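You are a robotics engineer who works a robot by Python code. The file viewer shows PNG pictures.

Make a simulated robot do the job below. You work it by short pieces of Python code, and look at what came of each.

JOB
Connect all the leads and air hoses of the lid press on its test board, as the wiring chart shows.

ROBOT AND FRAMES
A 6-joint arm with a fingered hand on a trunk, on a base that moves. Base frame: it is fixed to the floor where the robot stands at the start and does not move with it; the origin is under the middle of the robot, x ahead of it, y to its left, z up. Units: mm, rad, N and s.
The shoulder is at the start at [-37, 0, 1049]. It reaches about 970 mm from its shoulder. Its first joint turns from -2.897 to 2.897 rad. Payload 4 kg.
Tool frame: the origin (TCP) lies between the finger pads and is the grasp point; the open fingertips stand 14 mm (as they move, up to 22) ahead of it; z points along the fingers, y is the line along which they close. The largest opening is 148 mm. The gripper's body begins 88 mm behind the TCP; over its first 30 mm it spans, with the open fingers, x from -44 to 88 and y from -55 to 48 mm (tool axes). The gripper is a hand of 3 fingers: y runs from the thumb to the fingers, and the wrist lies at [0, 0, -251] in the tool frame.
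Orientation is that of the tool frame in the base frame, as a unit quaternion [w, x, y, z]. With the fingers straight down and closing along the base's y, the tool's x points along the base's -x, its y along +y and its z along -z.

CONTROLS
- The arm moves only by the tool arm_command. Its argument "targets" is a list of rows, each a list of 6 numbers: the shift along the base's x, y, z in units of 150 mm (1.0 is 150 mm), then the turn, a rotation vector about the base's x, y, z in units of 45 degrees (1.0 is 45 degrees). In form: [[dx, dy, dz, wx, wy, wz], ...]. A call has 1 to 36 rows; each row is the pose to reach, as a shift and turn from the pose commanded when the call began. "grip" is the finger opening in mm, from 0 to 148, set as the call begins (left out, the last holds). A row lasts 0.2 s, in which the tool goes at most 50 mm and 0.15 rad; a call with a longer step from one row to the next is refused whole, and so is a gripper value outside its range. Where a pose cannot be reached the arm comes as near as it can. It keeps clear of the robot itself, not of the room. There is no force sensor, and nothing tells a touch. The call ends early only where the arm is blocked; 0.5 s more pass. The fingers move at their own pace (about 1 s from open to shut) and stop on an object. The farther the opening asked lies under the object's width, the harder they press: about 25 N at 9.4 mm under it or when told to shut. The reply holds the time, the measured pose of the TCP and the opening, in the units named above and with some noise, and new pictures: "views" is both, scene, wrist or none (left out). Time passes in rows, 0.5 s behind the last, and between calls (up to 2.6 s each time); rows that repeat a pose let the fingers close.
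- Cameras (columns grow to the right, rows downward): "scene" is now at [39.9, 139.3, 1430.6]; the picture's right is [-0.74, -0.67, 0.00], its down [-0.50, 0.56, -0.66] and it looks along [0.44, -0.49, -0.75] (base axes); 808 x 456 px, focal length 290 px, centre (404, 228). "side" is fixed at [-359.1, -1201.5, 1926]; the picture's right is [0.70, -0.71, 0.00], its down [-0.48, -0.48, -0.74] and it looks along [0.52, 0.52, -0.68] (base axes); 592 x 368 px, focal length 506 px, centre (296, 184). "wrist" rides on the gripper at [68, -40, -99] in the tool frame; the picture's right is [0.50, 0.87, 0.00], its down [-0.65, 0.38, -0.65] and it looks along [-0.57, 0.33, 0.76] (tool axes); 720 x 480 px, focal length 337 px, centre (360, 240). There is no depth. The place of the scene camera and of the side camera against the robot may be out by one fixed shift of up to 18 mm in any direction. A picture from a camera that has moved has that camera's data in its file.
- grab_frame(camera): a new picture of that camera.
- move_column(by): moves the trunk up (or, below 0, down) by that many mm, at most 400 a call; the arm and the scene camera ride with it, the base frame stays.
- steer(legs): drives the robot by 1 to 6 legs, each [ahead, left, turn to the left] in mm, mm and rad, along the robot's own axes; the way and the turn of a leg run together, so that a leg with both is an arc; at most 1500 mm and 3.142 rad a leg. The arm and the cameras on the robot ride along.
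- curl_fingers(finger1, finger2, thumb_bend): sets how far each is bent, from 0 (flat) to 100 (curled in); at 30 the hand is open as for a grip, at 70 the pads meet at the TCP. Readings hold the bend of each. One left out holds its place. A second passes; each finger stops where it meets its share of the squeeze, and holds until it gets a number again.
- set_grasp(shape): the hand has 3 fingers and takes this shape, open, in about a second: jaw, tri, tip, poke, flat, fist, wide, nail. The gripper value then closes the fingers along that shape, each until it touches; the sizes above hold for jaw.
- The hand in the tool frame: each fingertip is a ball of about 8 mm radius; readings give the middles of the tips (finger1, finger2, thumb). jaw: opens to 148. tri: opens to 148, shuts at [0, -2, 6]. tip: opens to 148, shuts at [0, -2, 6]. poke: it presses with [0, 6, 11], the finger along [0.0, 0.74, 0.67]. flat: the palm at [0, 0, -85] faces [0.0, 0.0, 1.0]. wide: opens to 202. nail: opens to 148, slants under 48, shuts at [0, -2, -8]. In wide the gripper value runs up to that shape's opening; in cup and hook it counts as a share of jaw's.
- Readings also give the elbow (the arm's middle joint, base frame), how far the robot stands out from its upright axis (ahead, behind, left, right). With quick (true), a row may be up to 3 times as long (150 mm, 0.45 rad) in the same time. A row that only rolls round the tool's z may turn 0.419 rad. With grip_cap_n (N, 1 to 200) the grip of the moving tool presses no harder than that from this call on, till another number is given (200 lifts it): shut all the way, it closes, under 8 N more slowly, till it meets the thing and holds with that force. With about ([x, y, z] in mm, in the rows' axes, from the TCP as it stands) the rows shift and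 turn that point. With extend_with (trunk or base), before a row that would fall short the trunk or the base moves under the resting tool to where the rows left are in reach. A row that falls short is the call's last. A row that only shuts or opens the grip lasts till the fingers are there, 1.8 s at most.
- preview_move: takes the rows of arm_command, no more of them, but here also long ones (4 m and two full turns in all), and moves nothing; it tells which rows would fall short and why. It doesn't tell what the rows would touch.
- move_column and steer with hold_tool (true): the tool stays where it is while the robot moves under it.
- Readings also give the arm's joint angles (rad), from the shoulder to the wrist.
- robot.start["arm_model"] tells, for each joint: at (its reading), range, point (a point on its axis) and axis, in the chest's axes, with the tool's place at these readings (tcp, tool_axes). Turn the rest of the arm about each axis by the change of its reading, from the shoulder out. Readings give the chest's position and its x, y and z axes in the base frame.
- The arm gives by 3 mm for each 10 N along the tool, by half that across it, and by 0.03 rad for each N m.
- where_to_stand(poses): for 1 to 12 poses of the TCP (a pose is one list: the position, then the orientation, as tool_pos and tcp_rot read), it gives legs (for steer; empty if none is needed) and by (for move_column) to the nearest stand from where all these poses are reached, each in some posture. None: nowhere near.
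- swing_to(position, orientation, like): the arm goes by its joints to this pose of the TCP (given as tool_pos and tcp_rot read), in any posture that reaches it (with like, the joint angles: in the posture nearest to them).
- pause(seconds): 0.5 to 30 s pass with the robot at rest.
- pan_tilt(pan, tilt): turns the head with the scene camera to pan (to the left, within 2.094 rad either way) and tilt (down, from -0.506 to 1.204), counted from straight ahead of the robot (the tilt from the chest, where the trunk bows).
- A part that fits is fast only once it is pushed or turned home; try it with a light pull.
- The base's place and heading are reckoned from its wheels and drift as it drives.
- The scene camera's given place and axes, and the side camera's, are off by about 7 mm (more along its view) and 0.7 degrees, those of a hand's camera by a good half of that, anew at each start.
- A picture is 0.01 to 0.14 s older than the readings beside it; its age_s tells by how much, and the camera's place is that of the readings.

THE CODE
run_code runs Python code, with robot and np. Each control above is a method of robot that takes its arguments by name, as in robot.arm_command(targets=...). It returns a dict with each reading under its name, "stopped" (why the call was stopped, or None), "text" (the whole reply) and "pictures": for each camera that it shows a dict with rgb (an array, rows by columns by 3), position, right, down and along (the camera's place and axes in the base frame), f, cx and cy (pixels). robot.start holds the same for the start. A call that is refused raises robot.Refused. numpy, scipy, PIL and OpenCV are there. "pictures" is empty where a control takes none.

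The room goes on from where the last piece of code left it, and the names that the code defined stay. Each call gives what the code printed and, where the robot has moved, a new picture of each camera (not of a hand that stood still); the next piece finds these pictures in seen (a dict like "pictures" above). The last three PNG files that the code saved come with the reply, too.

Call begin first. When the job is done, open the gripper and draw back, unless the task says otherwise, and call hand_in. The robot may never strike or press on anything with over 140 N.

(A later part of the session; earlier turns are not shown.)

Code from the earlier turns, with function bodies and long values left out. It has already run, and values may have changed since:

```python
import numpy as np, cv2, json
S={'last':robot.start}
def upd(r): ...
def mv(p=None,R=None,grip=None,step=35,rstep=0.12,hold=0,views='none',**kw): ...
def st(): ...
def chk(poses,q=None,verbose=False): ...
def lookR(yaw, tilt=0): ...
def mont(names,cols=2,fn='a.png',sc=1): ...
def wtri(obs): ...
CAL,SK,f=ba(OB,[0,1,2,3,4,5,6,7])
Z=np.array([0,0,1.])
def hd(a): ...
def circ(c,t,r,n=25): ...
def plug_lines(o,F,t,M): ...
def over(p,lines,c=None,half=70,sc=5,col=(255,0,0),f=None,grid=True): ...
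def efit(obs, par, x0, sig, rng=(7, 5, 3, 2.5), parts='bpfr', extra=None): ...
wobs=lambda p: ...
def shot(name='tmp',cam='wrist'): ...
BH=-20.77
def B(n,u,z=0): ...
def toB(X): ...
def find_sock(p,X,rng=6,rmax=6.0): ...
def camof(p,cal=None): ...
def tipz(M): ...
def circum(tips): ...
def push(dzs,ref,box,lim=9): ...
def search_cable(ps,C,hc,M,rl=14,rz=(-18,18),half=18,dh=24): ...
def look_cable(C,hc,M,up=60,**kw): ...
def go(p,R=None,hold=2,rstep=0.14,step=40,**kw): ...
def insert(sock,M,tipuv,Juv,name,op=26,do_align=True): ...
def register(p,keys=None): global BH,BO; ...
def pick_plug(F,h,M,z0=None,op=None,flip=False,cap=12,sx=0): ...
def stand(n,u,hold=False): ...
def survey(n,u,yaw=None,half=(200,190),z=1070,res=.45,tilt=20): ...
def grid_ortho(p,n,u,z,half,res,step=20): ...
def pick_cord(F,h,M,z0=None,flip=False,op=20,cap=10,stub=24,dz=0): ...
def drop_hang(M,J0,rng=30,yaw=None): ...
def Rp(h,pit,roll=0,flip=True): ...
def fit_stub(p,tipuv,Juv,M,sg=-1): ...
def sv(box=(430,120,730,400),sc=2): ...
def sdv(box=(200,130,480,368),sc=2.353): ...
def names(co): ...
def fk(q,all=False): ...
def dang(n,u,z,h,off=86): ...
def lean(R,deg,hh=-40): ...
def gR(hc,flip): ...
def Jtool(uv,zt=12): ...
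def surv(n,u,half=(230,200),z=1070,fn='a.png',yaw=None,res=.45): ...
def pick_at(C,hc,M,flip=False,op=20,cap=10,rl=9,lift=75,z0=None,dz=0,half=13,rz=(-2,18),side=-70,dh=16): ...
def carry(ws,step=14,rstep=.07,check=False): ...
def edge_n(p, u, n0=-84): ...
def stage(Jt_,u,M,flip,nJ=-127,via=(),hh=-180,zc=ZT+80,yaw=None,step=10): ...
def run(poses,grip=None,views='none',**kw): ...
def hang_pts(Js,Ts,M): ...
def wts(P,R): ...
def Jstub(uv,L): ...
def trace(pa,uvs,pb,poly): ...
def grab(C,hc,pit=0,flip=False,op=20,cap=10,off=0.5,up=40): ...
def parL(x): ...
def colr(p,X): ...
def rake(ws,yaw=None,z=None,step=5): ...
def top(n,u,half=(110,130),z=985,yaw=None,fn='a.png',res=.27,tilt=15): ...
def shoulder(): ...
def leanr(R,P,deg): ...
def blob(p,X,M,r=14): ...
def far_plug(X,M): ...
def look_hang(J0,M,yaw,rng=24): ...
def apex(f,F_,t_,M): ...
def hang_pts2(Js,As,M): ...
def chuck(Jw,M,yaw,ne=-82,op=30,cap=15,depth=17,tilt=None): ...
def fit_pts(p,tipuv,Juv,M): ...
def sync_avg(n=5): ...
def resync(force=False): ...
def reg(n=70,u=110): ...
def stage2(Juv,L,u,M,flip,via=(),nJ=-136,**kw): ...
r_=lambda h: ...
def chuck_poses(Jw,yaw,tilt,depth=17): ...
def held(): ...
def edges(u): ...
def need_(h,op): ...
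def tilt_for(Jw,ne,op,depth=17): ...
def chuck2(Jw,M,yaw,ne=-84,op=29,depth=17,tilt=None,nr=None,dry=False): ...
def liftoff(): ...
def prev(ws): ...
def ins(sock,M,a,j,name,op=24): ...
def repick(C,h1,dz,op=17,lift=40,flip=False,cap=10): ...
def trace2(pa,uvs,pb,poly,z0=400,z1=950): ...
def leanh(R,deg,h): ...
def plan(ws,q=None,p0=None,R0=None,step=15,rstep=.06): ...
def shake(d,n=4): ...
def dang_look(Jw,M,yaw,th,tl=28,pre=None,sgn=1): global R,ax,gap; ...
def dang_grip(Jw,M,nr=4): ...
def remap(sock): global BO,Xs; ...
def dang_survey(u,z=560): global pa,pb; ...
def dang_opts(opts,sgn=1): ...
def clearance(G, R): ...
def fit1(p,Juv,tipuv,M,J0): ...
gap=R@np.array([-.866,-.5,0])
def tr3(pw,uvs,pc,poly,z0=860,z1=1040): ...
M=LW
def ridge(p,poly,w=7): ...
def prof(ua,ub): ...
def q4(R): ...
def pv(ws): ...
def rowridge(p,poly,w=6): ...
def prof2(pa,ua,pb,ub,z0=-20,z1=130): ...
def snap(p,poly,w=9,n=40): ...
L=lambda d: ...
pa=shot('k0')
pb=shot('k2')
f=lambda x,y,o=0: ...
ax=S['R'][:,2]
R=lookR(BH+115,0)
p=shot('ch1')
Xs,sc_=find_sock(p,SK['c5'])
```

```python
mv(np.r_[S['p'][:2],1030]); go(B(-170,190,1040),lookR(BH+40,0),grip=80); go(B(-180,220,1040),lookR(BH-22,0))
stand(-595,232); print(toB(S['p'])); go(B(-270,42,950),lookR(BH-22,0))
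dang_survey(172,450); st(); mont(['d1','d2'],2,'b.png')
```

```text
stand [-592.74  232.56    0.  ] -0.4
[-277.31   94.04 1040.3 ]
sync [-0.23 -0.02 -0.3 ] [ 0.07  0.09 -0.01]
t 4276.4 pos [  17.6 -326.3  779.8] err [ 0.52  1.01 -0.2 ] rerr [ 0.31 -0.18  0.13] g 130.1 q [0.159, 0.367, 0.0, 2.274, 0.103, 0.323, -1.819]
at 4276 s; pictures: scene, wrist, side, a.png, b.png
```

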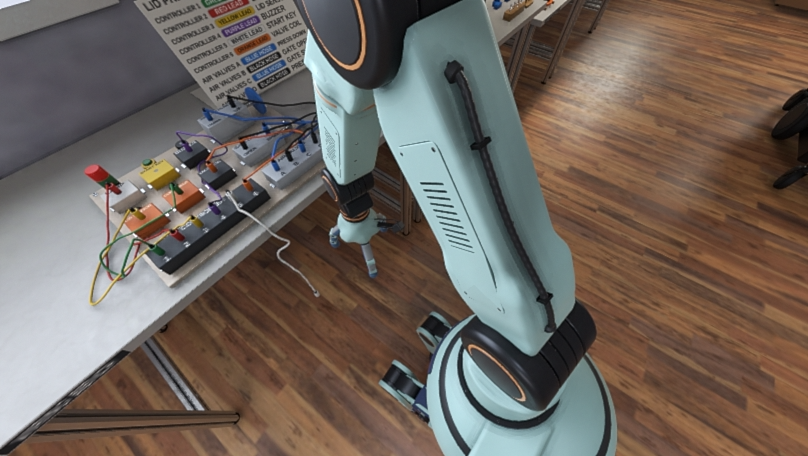

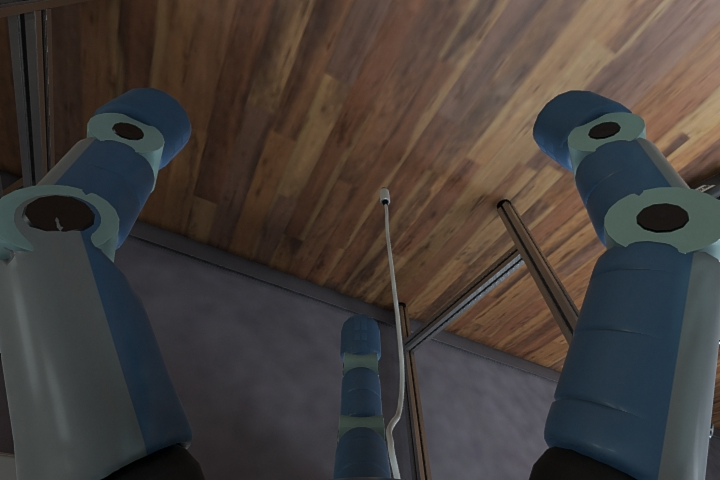

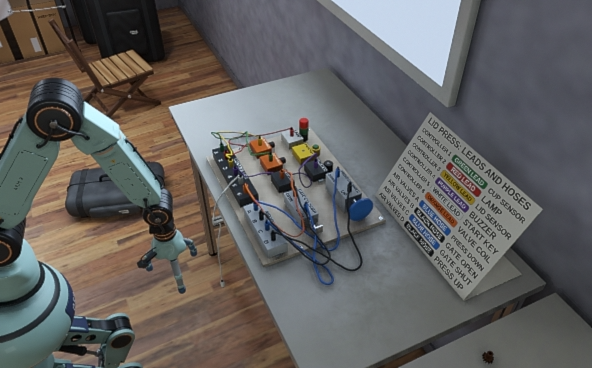

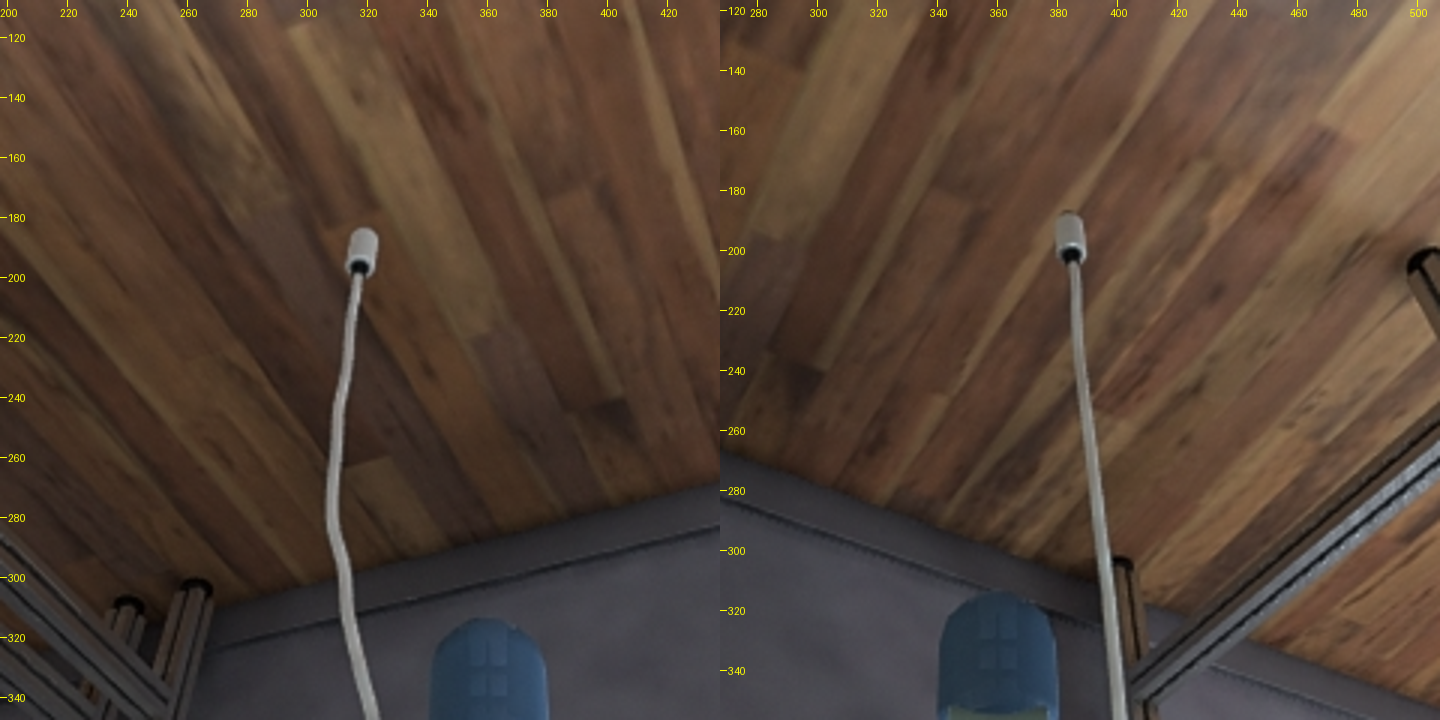

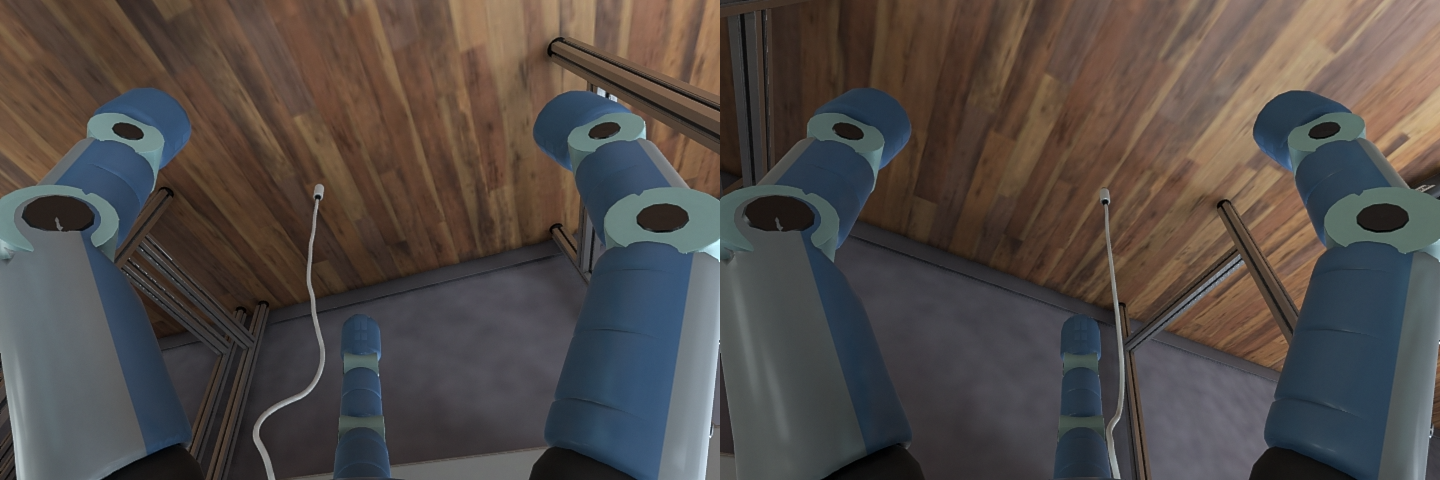

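```python
Jw,e=wtri([(pa,316.8,198.7),(pb,385,204)]); print(toB(Jw),e)
cord=trace2(pa,[(314.5,214),(312.5,234),(309.5,255),(308,280),(312.5,303),(317,325),(323,352),(311,388),(280,404),(256,432)],pb,[(385,204),(386.5,230),(390,260),(395,305),(400,350),(402,385),(399,415),(389,432),(392,455),(397,479)],z0=400,z1=900)
dang_opts([(-45,98,30),(-35,108,30),(-40,102,32),(-50,95,32)],1)
```

```text
[-107.    177.24  476.12] [[0.1, 0.3], [0.1, -0.3]]
(314.5, 214) [-105.99  177.86  512.  ] 0.1
(312.5, 234) [-103.92  177.31  554.  ] 0.1
(309.5, 255) [-103.92  176.83  594.5 ] 0.1
(308, 280) [-102.11  174.76  635.  ] 0.2
(312.5, 303) [-94.64 169.58 664.  ] 0.1
(317, 325) [-88.41 164.68 689.5 ] 0.1
(323, 352) [-79.45 159.85 716.5 ] 0.1
(311, 388) [-81.6 167.8 752. ] 0.5
(280, 404) [-99.71 185.63 770.5 ] 0.5
(256, 432) [-109.33  196.82  794.  ] 0.8
-45 98 0.30 0.17 [-0.34  1.46  0.    1.13 -0.94  0.74  0.88] wrist [-125.   49.  682.] cord r/ang/z [(27, 185, -38), (48, 183, -75), (68, 184, -110), (87, 183, -146), (98, 179, -173)]
-35 108 0.30 0.20 [-0.35  1.42  0.    1.24 -1.14  0.65  0.92] wrist [-147.   54.  682.] cord r/ang/z [(27, 185, -38), (48, 183, -75), (68, 184, -110), (87, 183, -146), (100, 178, -172)]
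-40 102 0.30 0.18 [-0.36  1.46  0.    1.15 -1.03  0.74  0.89] wrist [-135.   43.  677.] cord r/ang/z [(29, 186, -37), (51, 184, -73), (72, 185, -108), (92, 184, -143), (105, 180, -169)]
-50 95 0.30 0.15 [-0.35  1.48  0.    1.06 -0.91  0.81  0.92] wrist [-119.   41.  677.] cord r/ang/z [(29, 183, -37), (51, 181, -73), (72, 182, -108), (92, 181, -143), (104, 177, -170)]
at 4276 s; pictures: none, as the robot has not moved
```

```python
yw=-15; th=104; dang_opts([(yw,th,31)],1)
Ry_=lookR(BH+yw,0)
pre=[(B(-280,170,760),lookR(BH,0)),(B(-255,85,620),leanh(Ry_,18,BH+95))]
J0=Jw.copy()
Jw=dang_look(Jw,M,BH+yw,BH+th,tl=31,pre=pre); print(toB(Jw),toB(J0)); st()
```

```text
-15 104 0.29 0.22 [-0.35  1.44  0.    1.18 -1.06  0.7   0.49] wrist [-139.   48.  680.] cord r/ang/z [(28, 209, -38), (50, 207, -74), (70, 208, -109), (90, 207, -144), (103, 203, -171)]
every row is in reach
fingertips at the last pose, as now bent (base frame): [[217.0, -206.0, 422.0], [269.0, -307.0, 478.0], [144.0, -292.0, 479.0]]
sync [ 0.84  0.82 -0.88] [0.1  0.06 0.17]
J [ 207.41 -266.09  479.94] B [-109.95  175.78  479.94] lean [0.08 0.3 ] score [np.float32(15.8), np.float32(26.4)]
[-109.95  175.78  479.94] [-107.    177.24  476.12]
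t 4286.3 pos [ 210.2 -210.7  439.1] err [-1.1  -1.53  1.16] rerr [-0. -0. -0.] g 49.0 q [-0.44, 1.532, 0.0, 1.073, -0.993, 0.752, 0.496]
at 4286 s; pictures: scene, wrist, side, a.png
```

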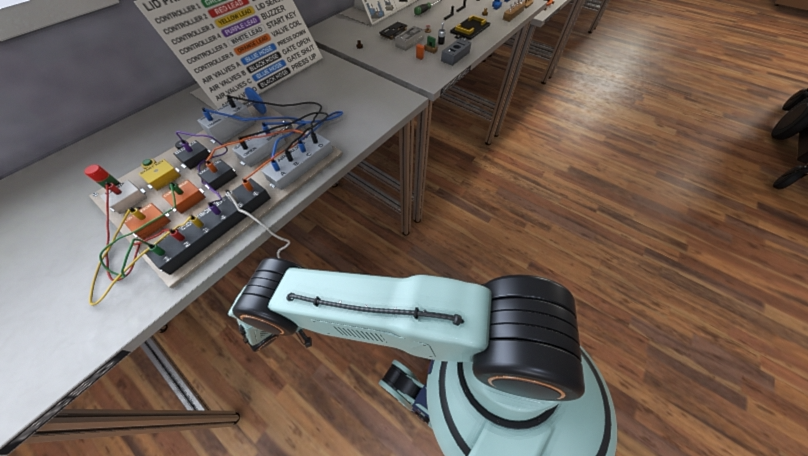

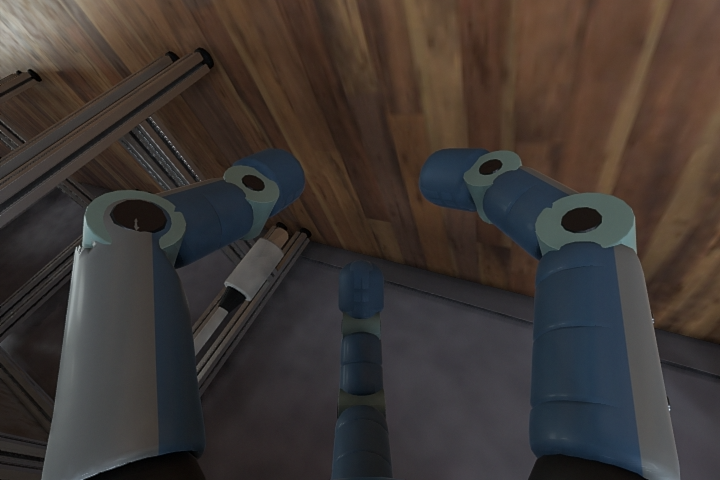

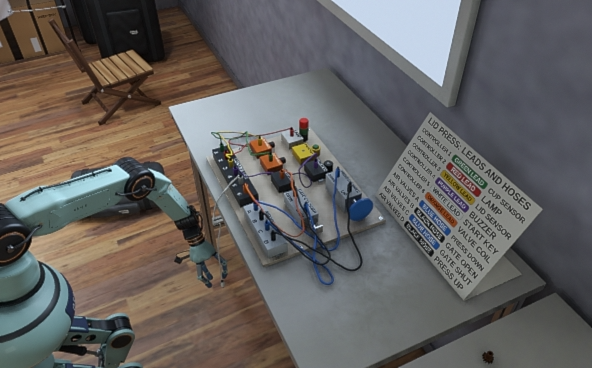

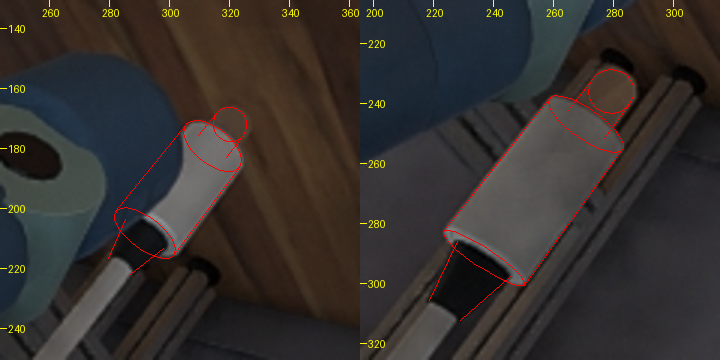

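```python
sync_avg(3)
G=Jw-Z*19-ax*7.5
mv(G-gap*45,step=8,hold=1); mv(G-gap*15,step=4); mv(G,step=2.5,hold=5); upd(robot.pause(seconds=2)); p=shot('d5')
x,e_=efit([wobs(p)],lambda x:(np.array(x),-Z,M),Jw-Z*35,[3,3,3],parts='bfr'); print(S['R'].T@(x+Z*16-S['p']))
mont([over(p,plug_lines(camof(p)[0],Jw-Z*35,-Z,M),c=(360,212),half=60,sc=6),over(p,plug_lines(camof(p)[0],x,-Z,M),c=(360,212),half=60,sc=6)],2)
```

```text
sync [-1.1  -1.56  1.16] [0. 0. 0.]
[ 0.15 -1.08  6.65]
at 4295 s; pictures: scene, wrist, side, a.png
```

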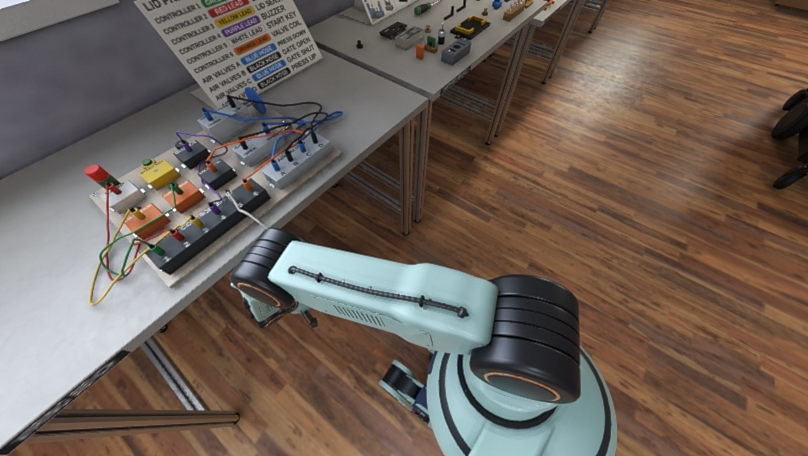

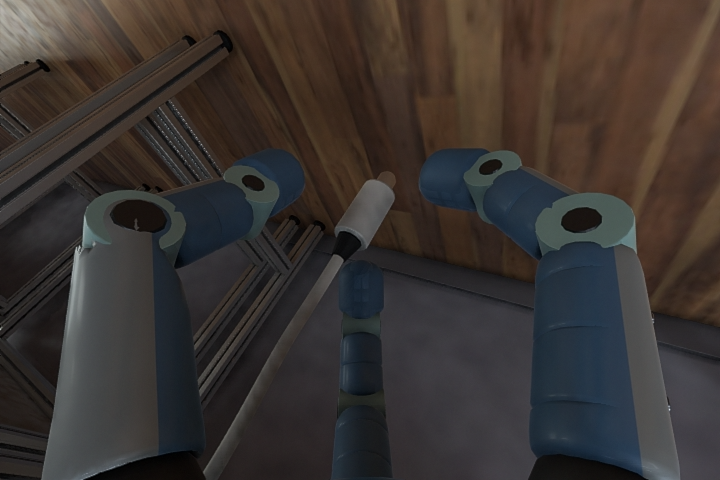

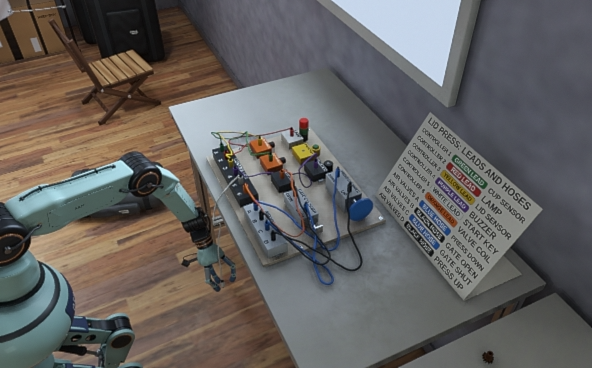

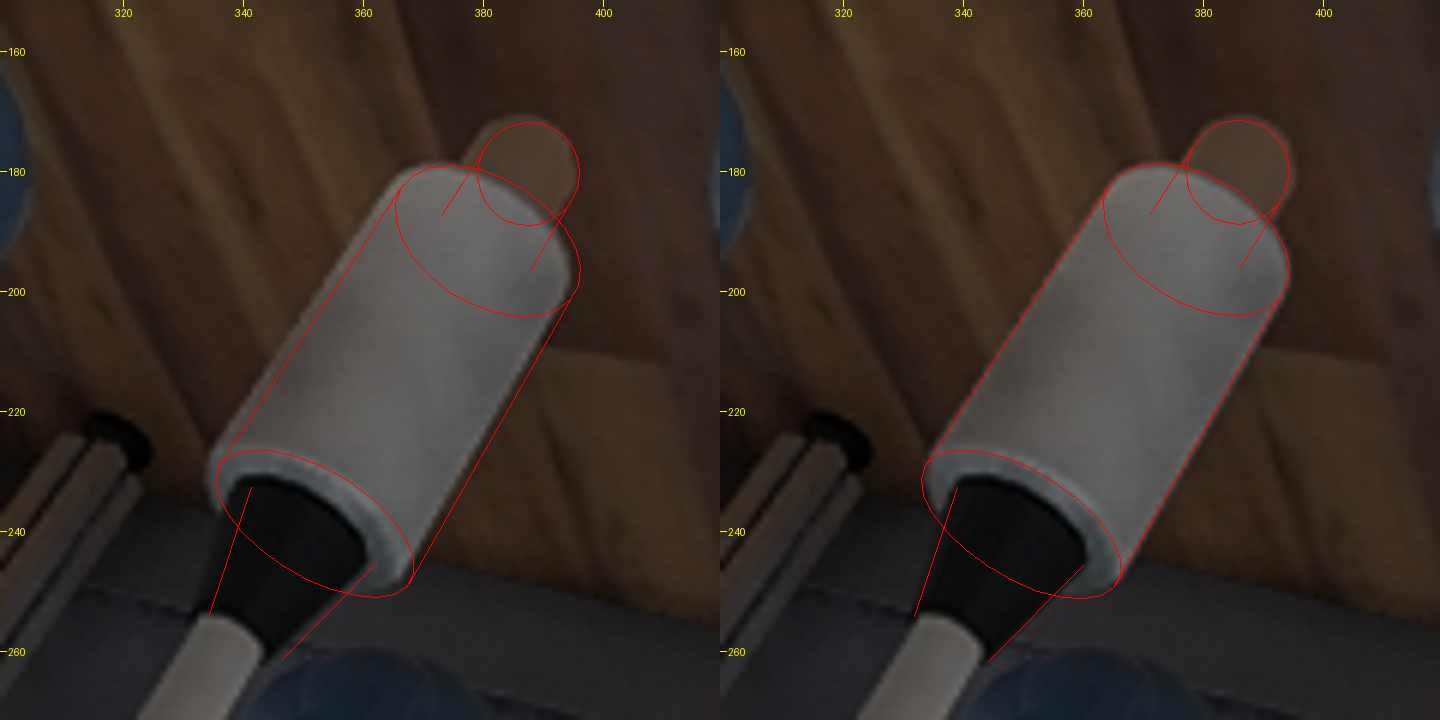

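```python
mv(S['p']+S['R']@np.array([0.1,-.6,-.6]),hold=2)
for g in (26,20,16,0): mv(grip=g,hold=4,grip_cap_n=15)
ims=[over(shot('ch0'),[],c=(362,215),half=60,sc=4)]; c=circum(S['last']['fingertips']); print(S['last']['fingertips'],c,S['last']['grip_width'])
if np.linalg.norm(c)<3 and S['last']['grip_width']>8:
    for k in range(8):
        mv(grip=14,hold=2); mv(grip=0,hold=4,grip_cap_n=22)
        if k%4==3: print(S['last']['fingertips'],S['last']['grip_width']); ims.append(over(shot('ch0'),[],c=(362,215),half=60,sc=4))
        if S['last']['grip_width']<8: break
mont(ims,3)
```

```text
[[10.1, 6.1, 3.4], [-12.3, 6.6, 5.2], [-0.3, -12.1, 3.6]] [-1.23  0.51] 17.1
[[9.5, 6.6, 3.9], [-10.8, 6.3, 3.3], [-0.1, -12.7, 4.2]] 16.9
[[10.0, 6.0, 3.9], [-10.3, 6.2, 2.6], [-0.1, -10.2, 4.3]] 16.6
at 4324 s; pictures: scene, wrist, side, a.png
```

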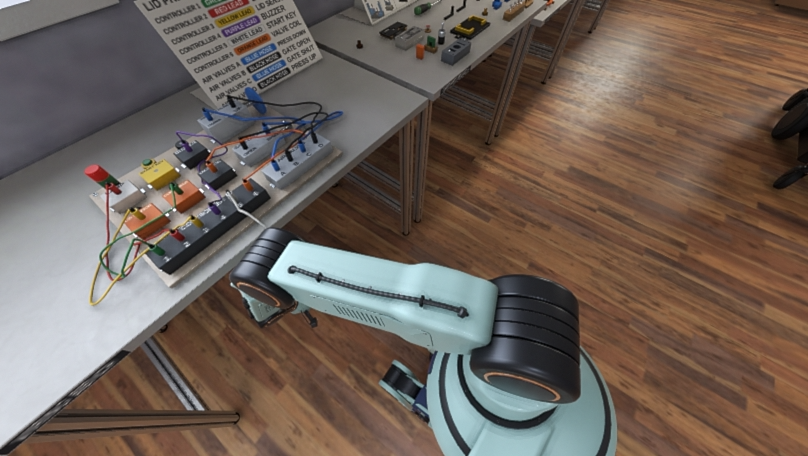

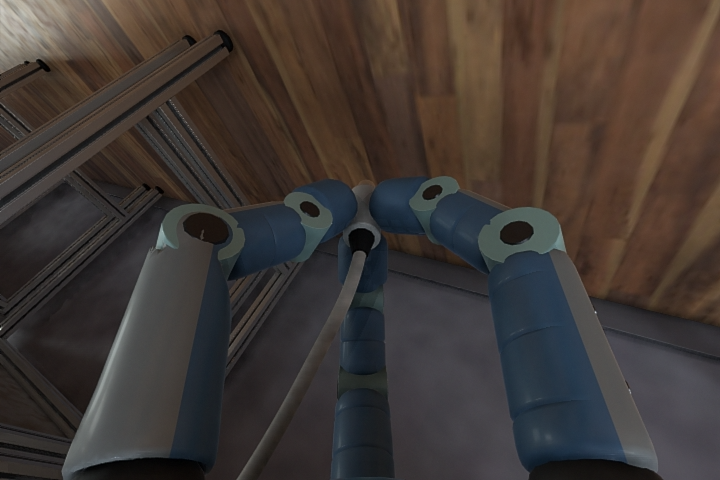

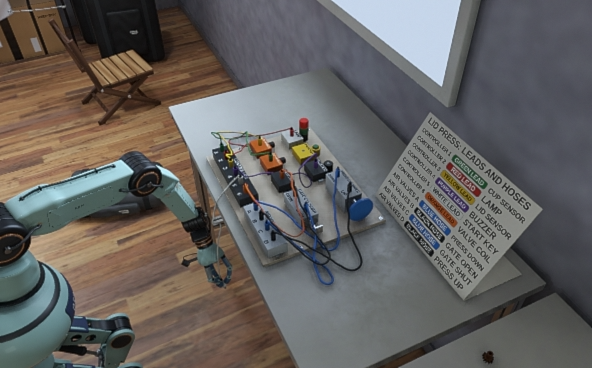

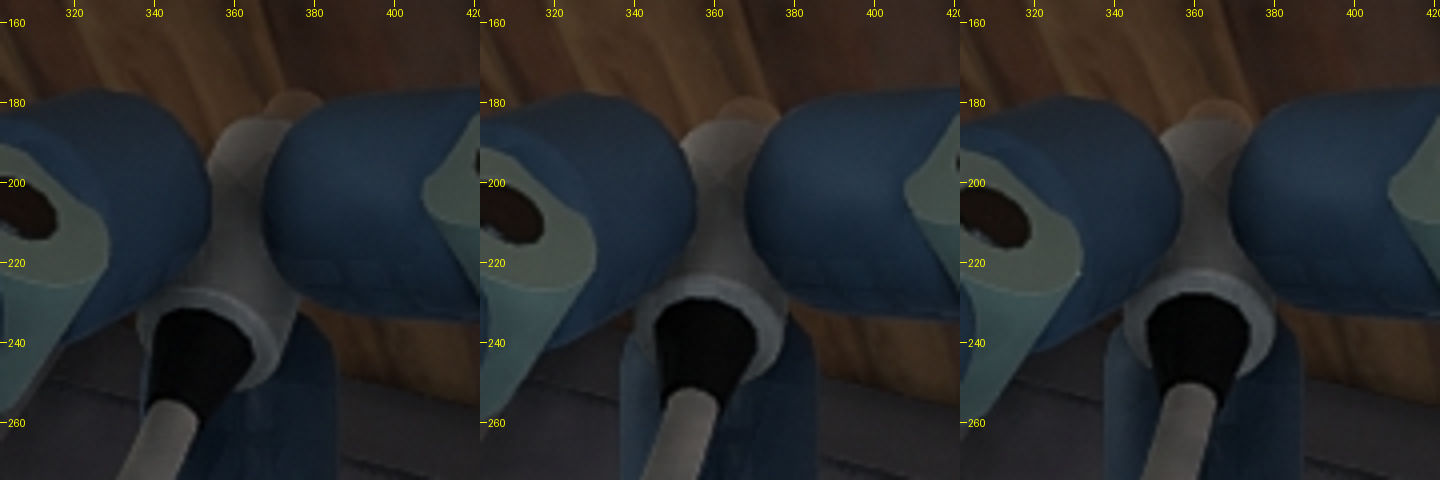

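```python
for k in range(4): mv(grip=14,hold=2); mv(grip=0,hold=4,grip_cap_n=22)
im0=over(shot('ch0'),[],c=(362,215),half=60,sc=4); print(S['last']['fingertips'],S['last']['grip_width'])
u=172
ws=[(B(-185,u-25,525),leanh(Ry_,30,BH+100)),(B(-235,u-95,680),leanh(Ry_,18,BH+95)),(B(-230,u-115,900),Ry_),(B(-165,u-85,1140),Ry_),(B(-110,u-40,1235),Ry_)]
if S['last']['grip_width']>10: carry(ws,step=14)
im1=over(shot('ch0'),[],c=(362,215),half=60,sc=4); mont([im0,im1]); st()
```

```text
[[10.4, 6.6, 3.9], [-9.5, 6.0, 3.7], [-0.1, -10.1, 4.5]] 16.9
tip radii [11.29 11.24 10.1 ]
t 4352.9 pos [ 222.5 -225.1 1233.8] err [-0.77  0.18 -1.2 ] rerr [-0.25  0.03 -0.02] g 16.9 q [-0.265, 0.305, 0.0, 0.831, -0.052, 1.833, -0.565]
at 4353 s; pictures: scene, wrist, side, a.png
```

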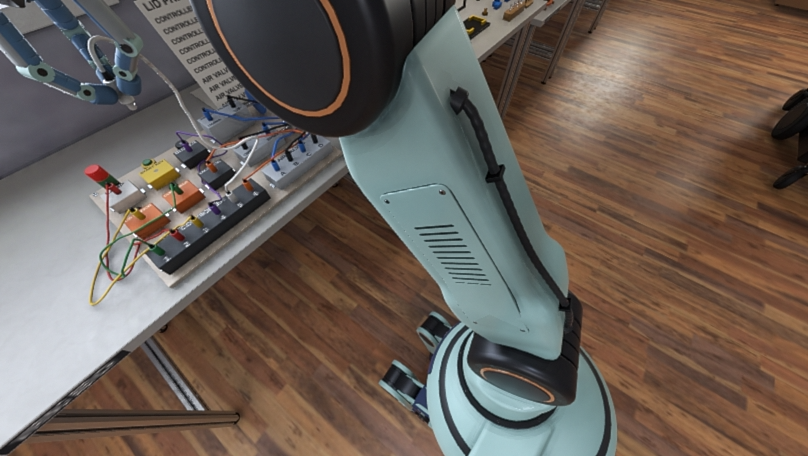

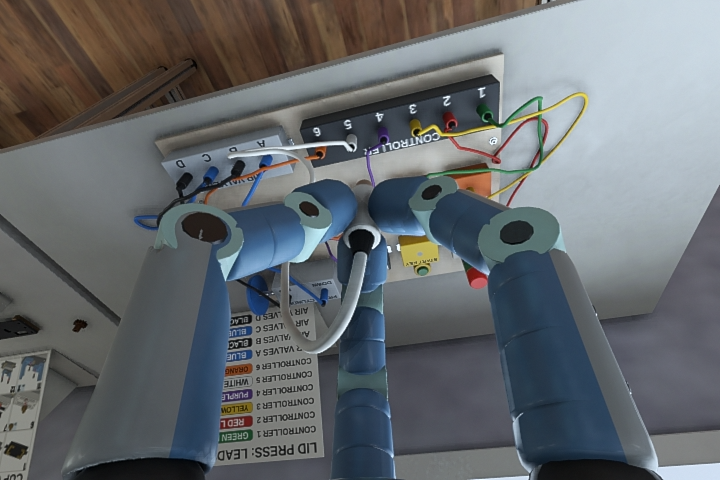

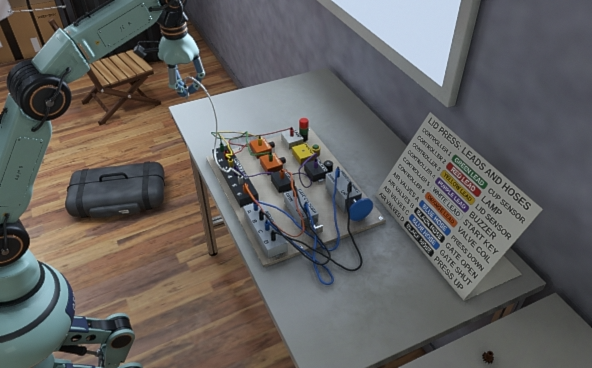

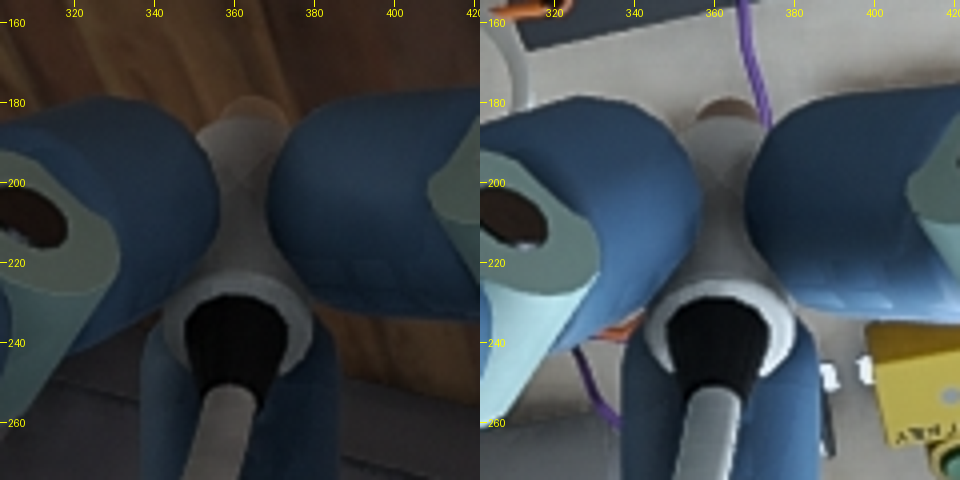

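```python
stand(-390,215); print(toB(S['p']))
ws=[(B(160,120,1140),lookR(BH-55,0)),(B(225,108,1050),lookR(BH-90,0)),(B(241,107,1000),lookR(BH-100,0))]
c=chk(plan(ws)); print('%.2f %.2f'%c[:2],c[2].round(2))
carry(ws,step=9,rstep=.06)
upd(robot.pan_tilt(pan=-0.6,tilt=1.0))
a=shot('sc','scene'); b=shot('sd','side')
mont([over(a,[],c=(320,185),half=100,sc=4),over(b,[],c=(280,165),half=66,sc=6)[:792,:792][:792]],1) if False else None
mont([over(a,[],c=(320,185),half=100,sc=4),over(b,[],c=(280,165),half=80,sc=5)],2)
```

```text
stand [-391.64  217.      0.  ] -0.398
[  90.74  114.89 1235.3 ]
0.19 0.06 [-0.2   0.81  0.    0.6  -0.04  1.55  0.87]
tip radii [11.29 11.24 10.1 ]
at 4364 s; pictures: scene, wrist, side, a.png
```

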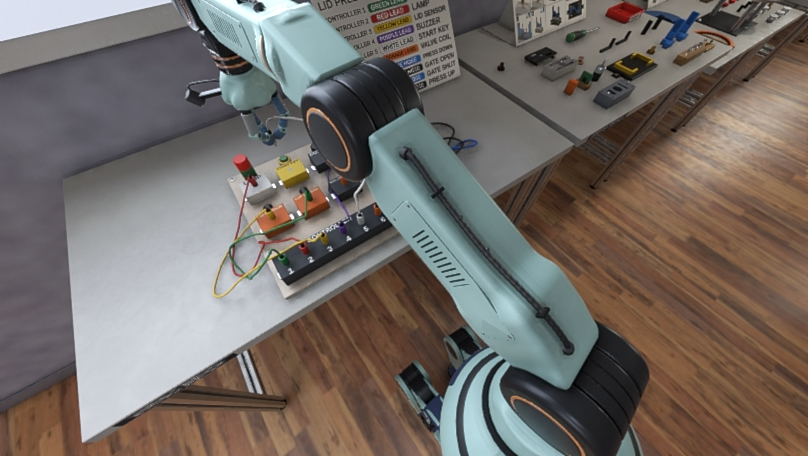

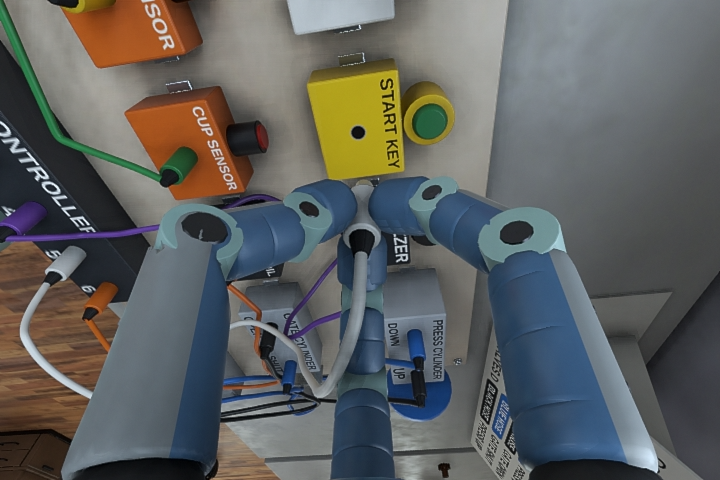

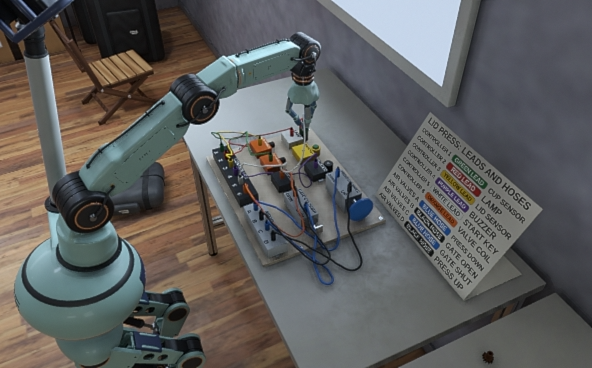

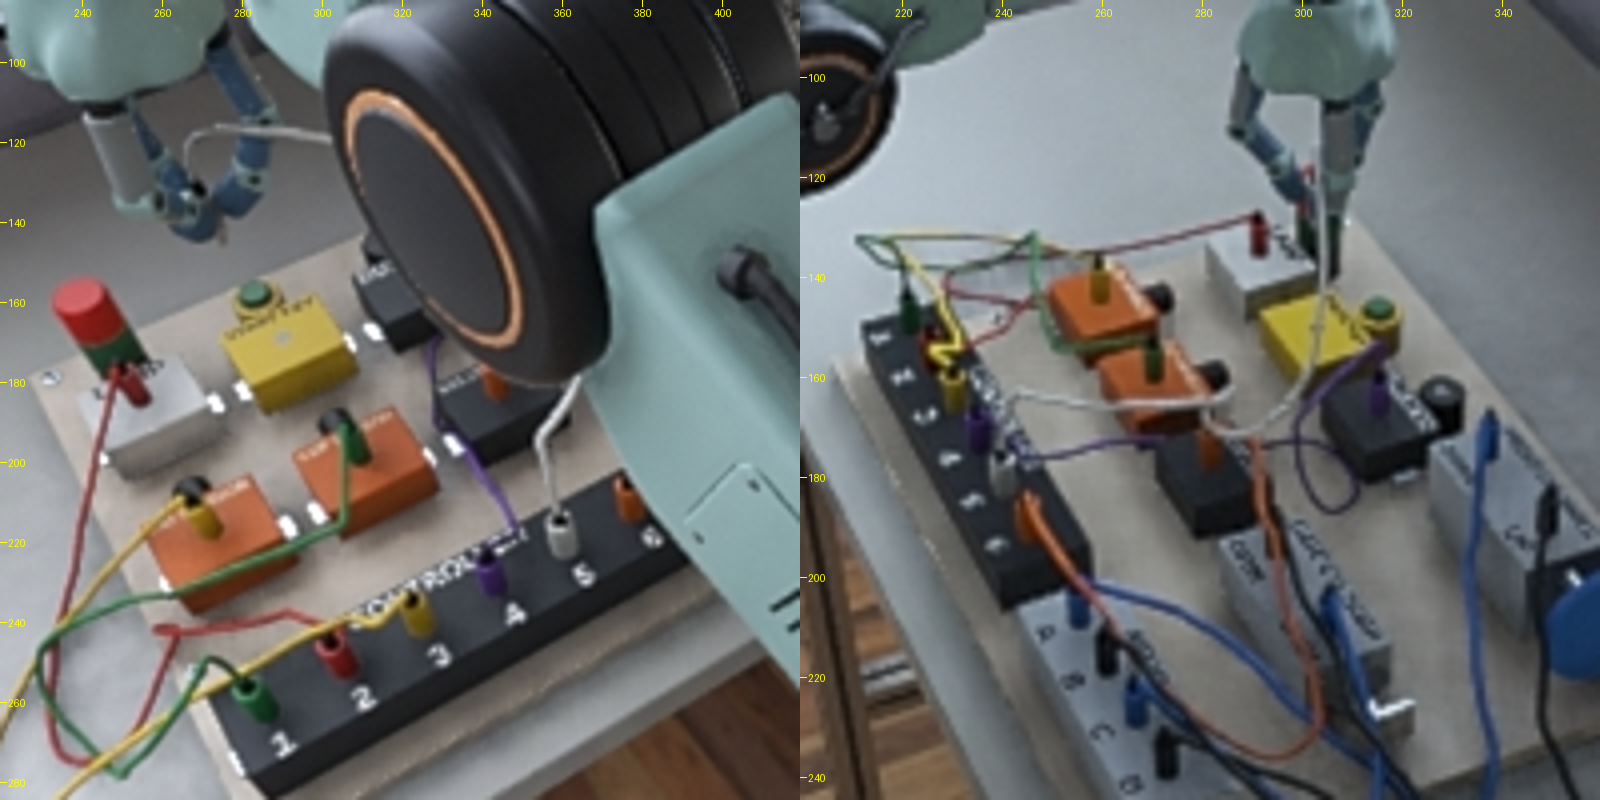

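```python
R=lookR(BH-100,0)
mv(SK['key']+Z*(tipz(M)+20),R,step=5,hold=4); sync_avg(3); p=shot('ch1'); Xs,sc_=find_sock(p,SK['key'],rng=10); print(Xs-SK['key'],sc_)
if np.linalg.norm(Xs-SK['key'])>4:
    remap('key'); mv(SK['key']+Z*(tipz(M)+20),R,step=4,hold=4); sync_avg(2); p=shot('ch1'); Xs,sc_=find_sock(p,SK['key']); print(Xs-SK['key'],sc_)
print(S['last']['fingertips'])
mont([over(p,[circ(Xs,Z,5.5)],c=(362,205),half=62,sc=7)],1)
```

```text
sync [ 2.05 -0.61 -0.9 ] [0.22 0.06 0.39]
[-4.7 -5.7  0. ] 46.14739227294922
shift [-4.8 -5.8  0. ] 46.029563903808594
sync [-1.2   1.09 -0.1 ] [ 0.25 -0.05 -0.2 ]
[0.1 0.9 0. ] 67.79510498046875
[[9.8, 5.6, 3.8], [-9.5, 6.0, 3.7], [-0.1, -10.1, 4.5]]
at 4371 s; pictures: scene, wrist, side, a.png
```

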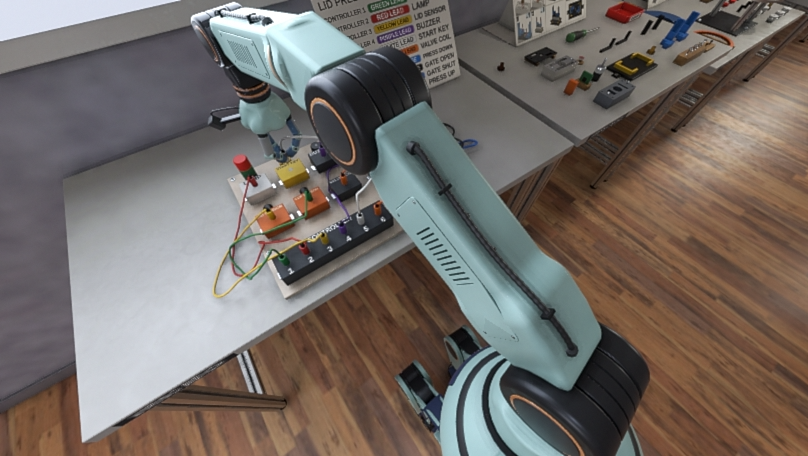

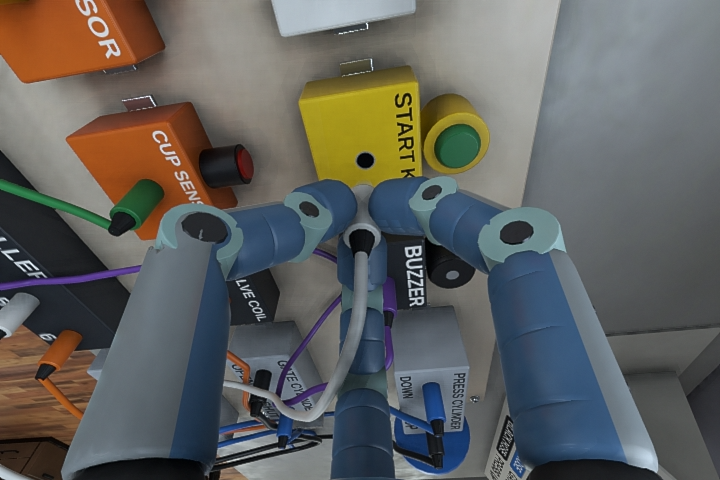

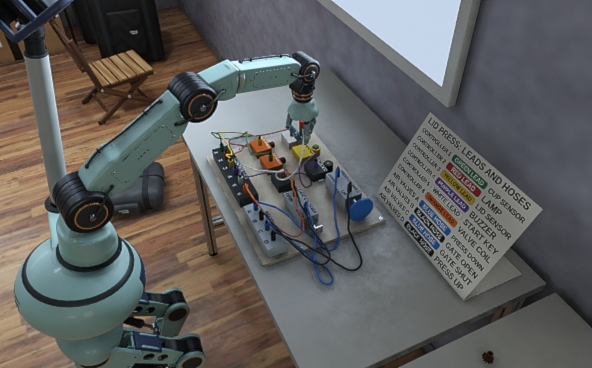

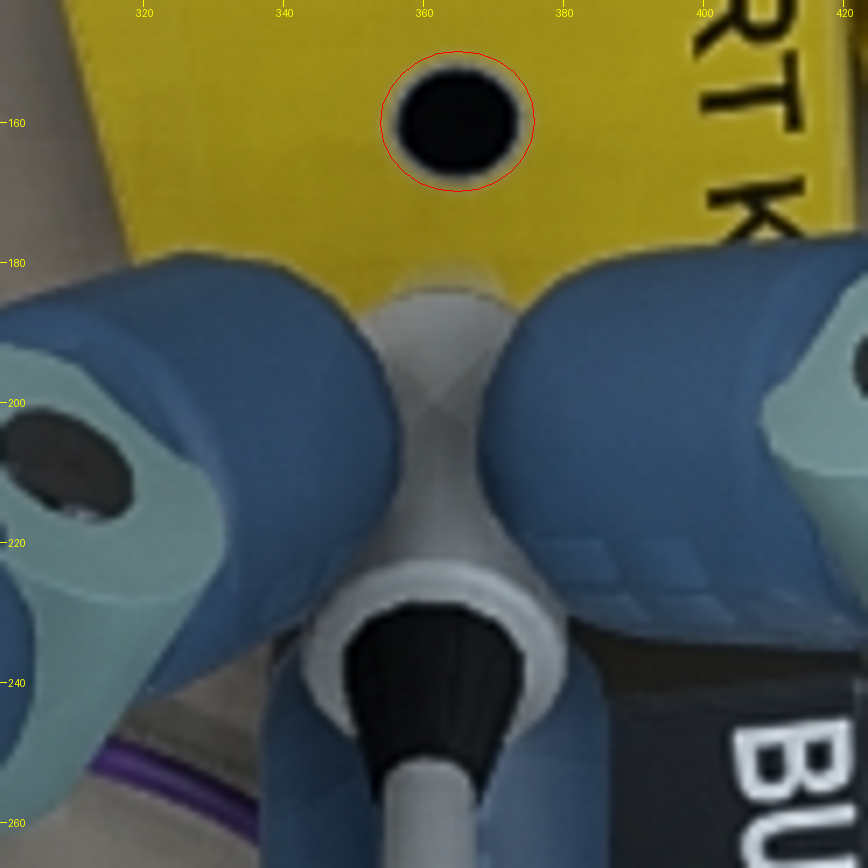

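```python
ins('key',M,(362.8,183.6),(360.6,255.4),'white',op=24)
```

```text
chuck [-0.56 -0.37 15.61 -1.05  1.96] c0 [0.04 0.78] tip [ 0.34  0.12 33.89] cost 0.9
again [-0.7  0.3  0. ] 44
-1:-1.5/-0.5 -4:-2.5/1.5 -7:-5.6/1.4 -10:-5.6/4.4 -13:-6.6/6.4 -16:-11.2/4.8 -18.5:-11.5/7.0 cone [0.7 2.2] centre [-0.12  0.4 ]
pull: give -2.4 cone [ 0.2 -0.2]
seated face vs socket [ 0.03  0.03 -0.37]
{'A': 'blue1', 'down': 'blue1', 'C': 'blue2', 'shut': 'blue2', 'up': 'black1', 'D': 'black1', 'open': 'black2', 'B': 'black2', 'lamp': 'red', 'c2': 'red', 'c1': 'green', 'cup': 'green', 'lid': 'yellow', 'c3': 'yellow', 'c6': 'orange', 'coil': 'orange', 'c4': 'purple', 'buz': 'purple', 'c5': 'white', 'key': 'white'}
at 4388 s; pictures: scene, wrist, side, b.png, a.png
```

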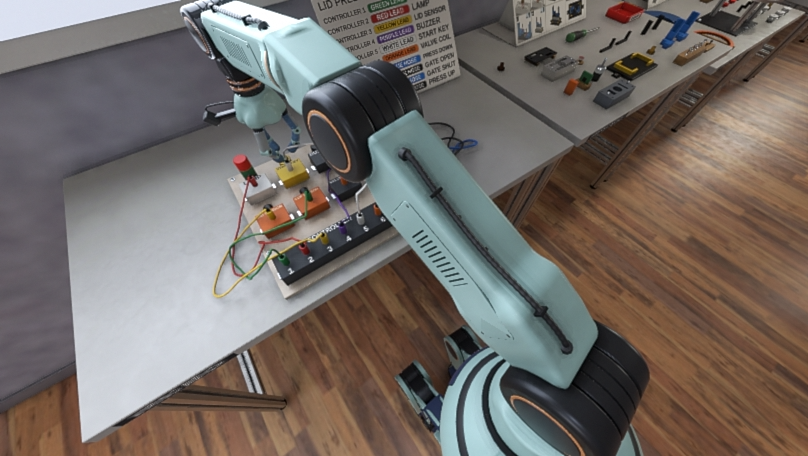

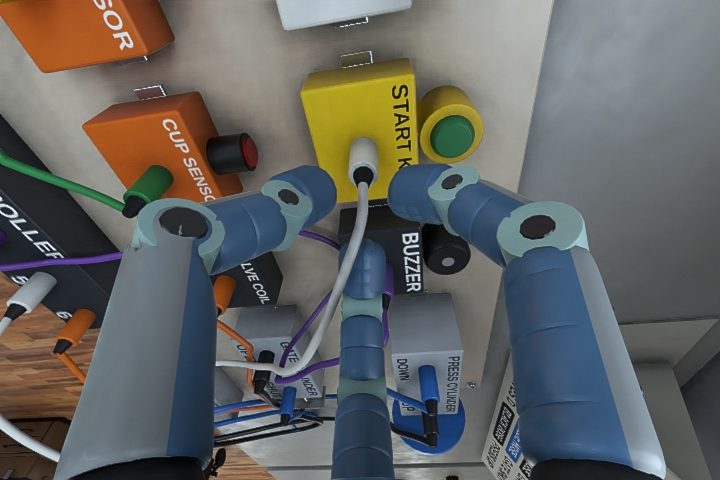

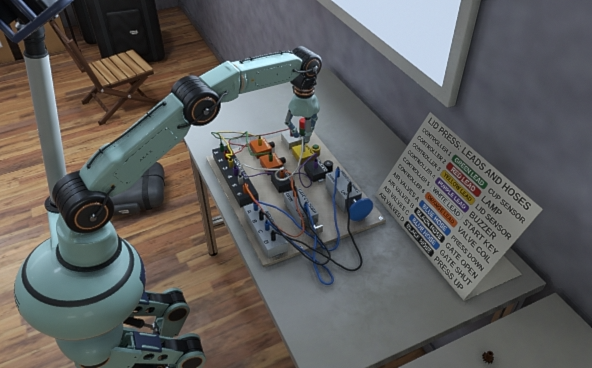

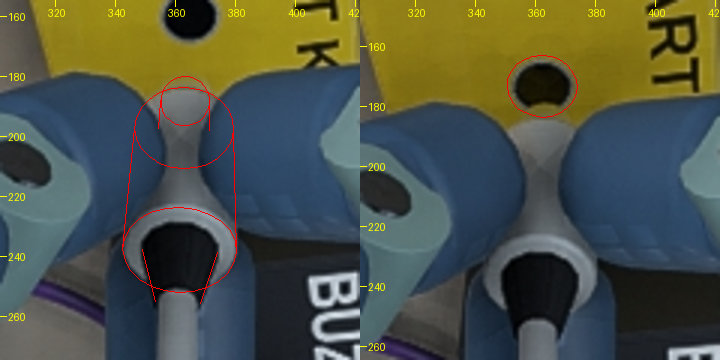

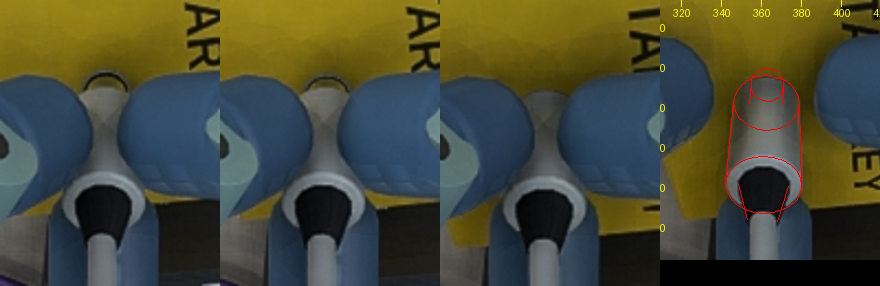

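```python
print(toB(S['p']))
mv(S['p']+Z*12,lookR(BH-92,0),grip=44,step=4,rstep=.04,hold=3); w0=shot('w0')
mv(S['p']+Z*30+hd(BH+25)*8,step=4,hold=1); w1=shot('w1')
mv(S['p']+Z*40-hd(BH)*5,step=8,hold=2)
mont([w0['rgb'],w1['rgb']],2)
```

```text
[240.46 106.01 956.91]
at 4393 s; pictures: scene, wrist, side, a.png
```

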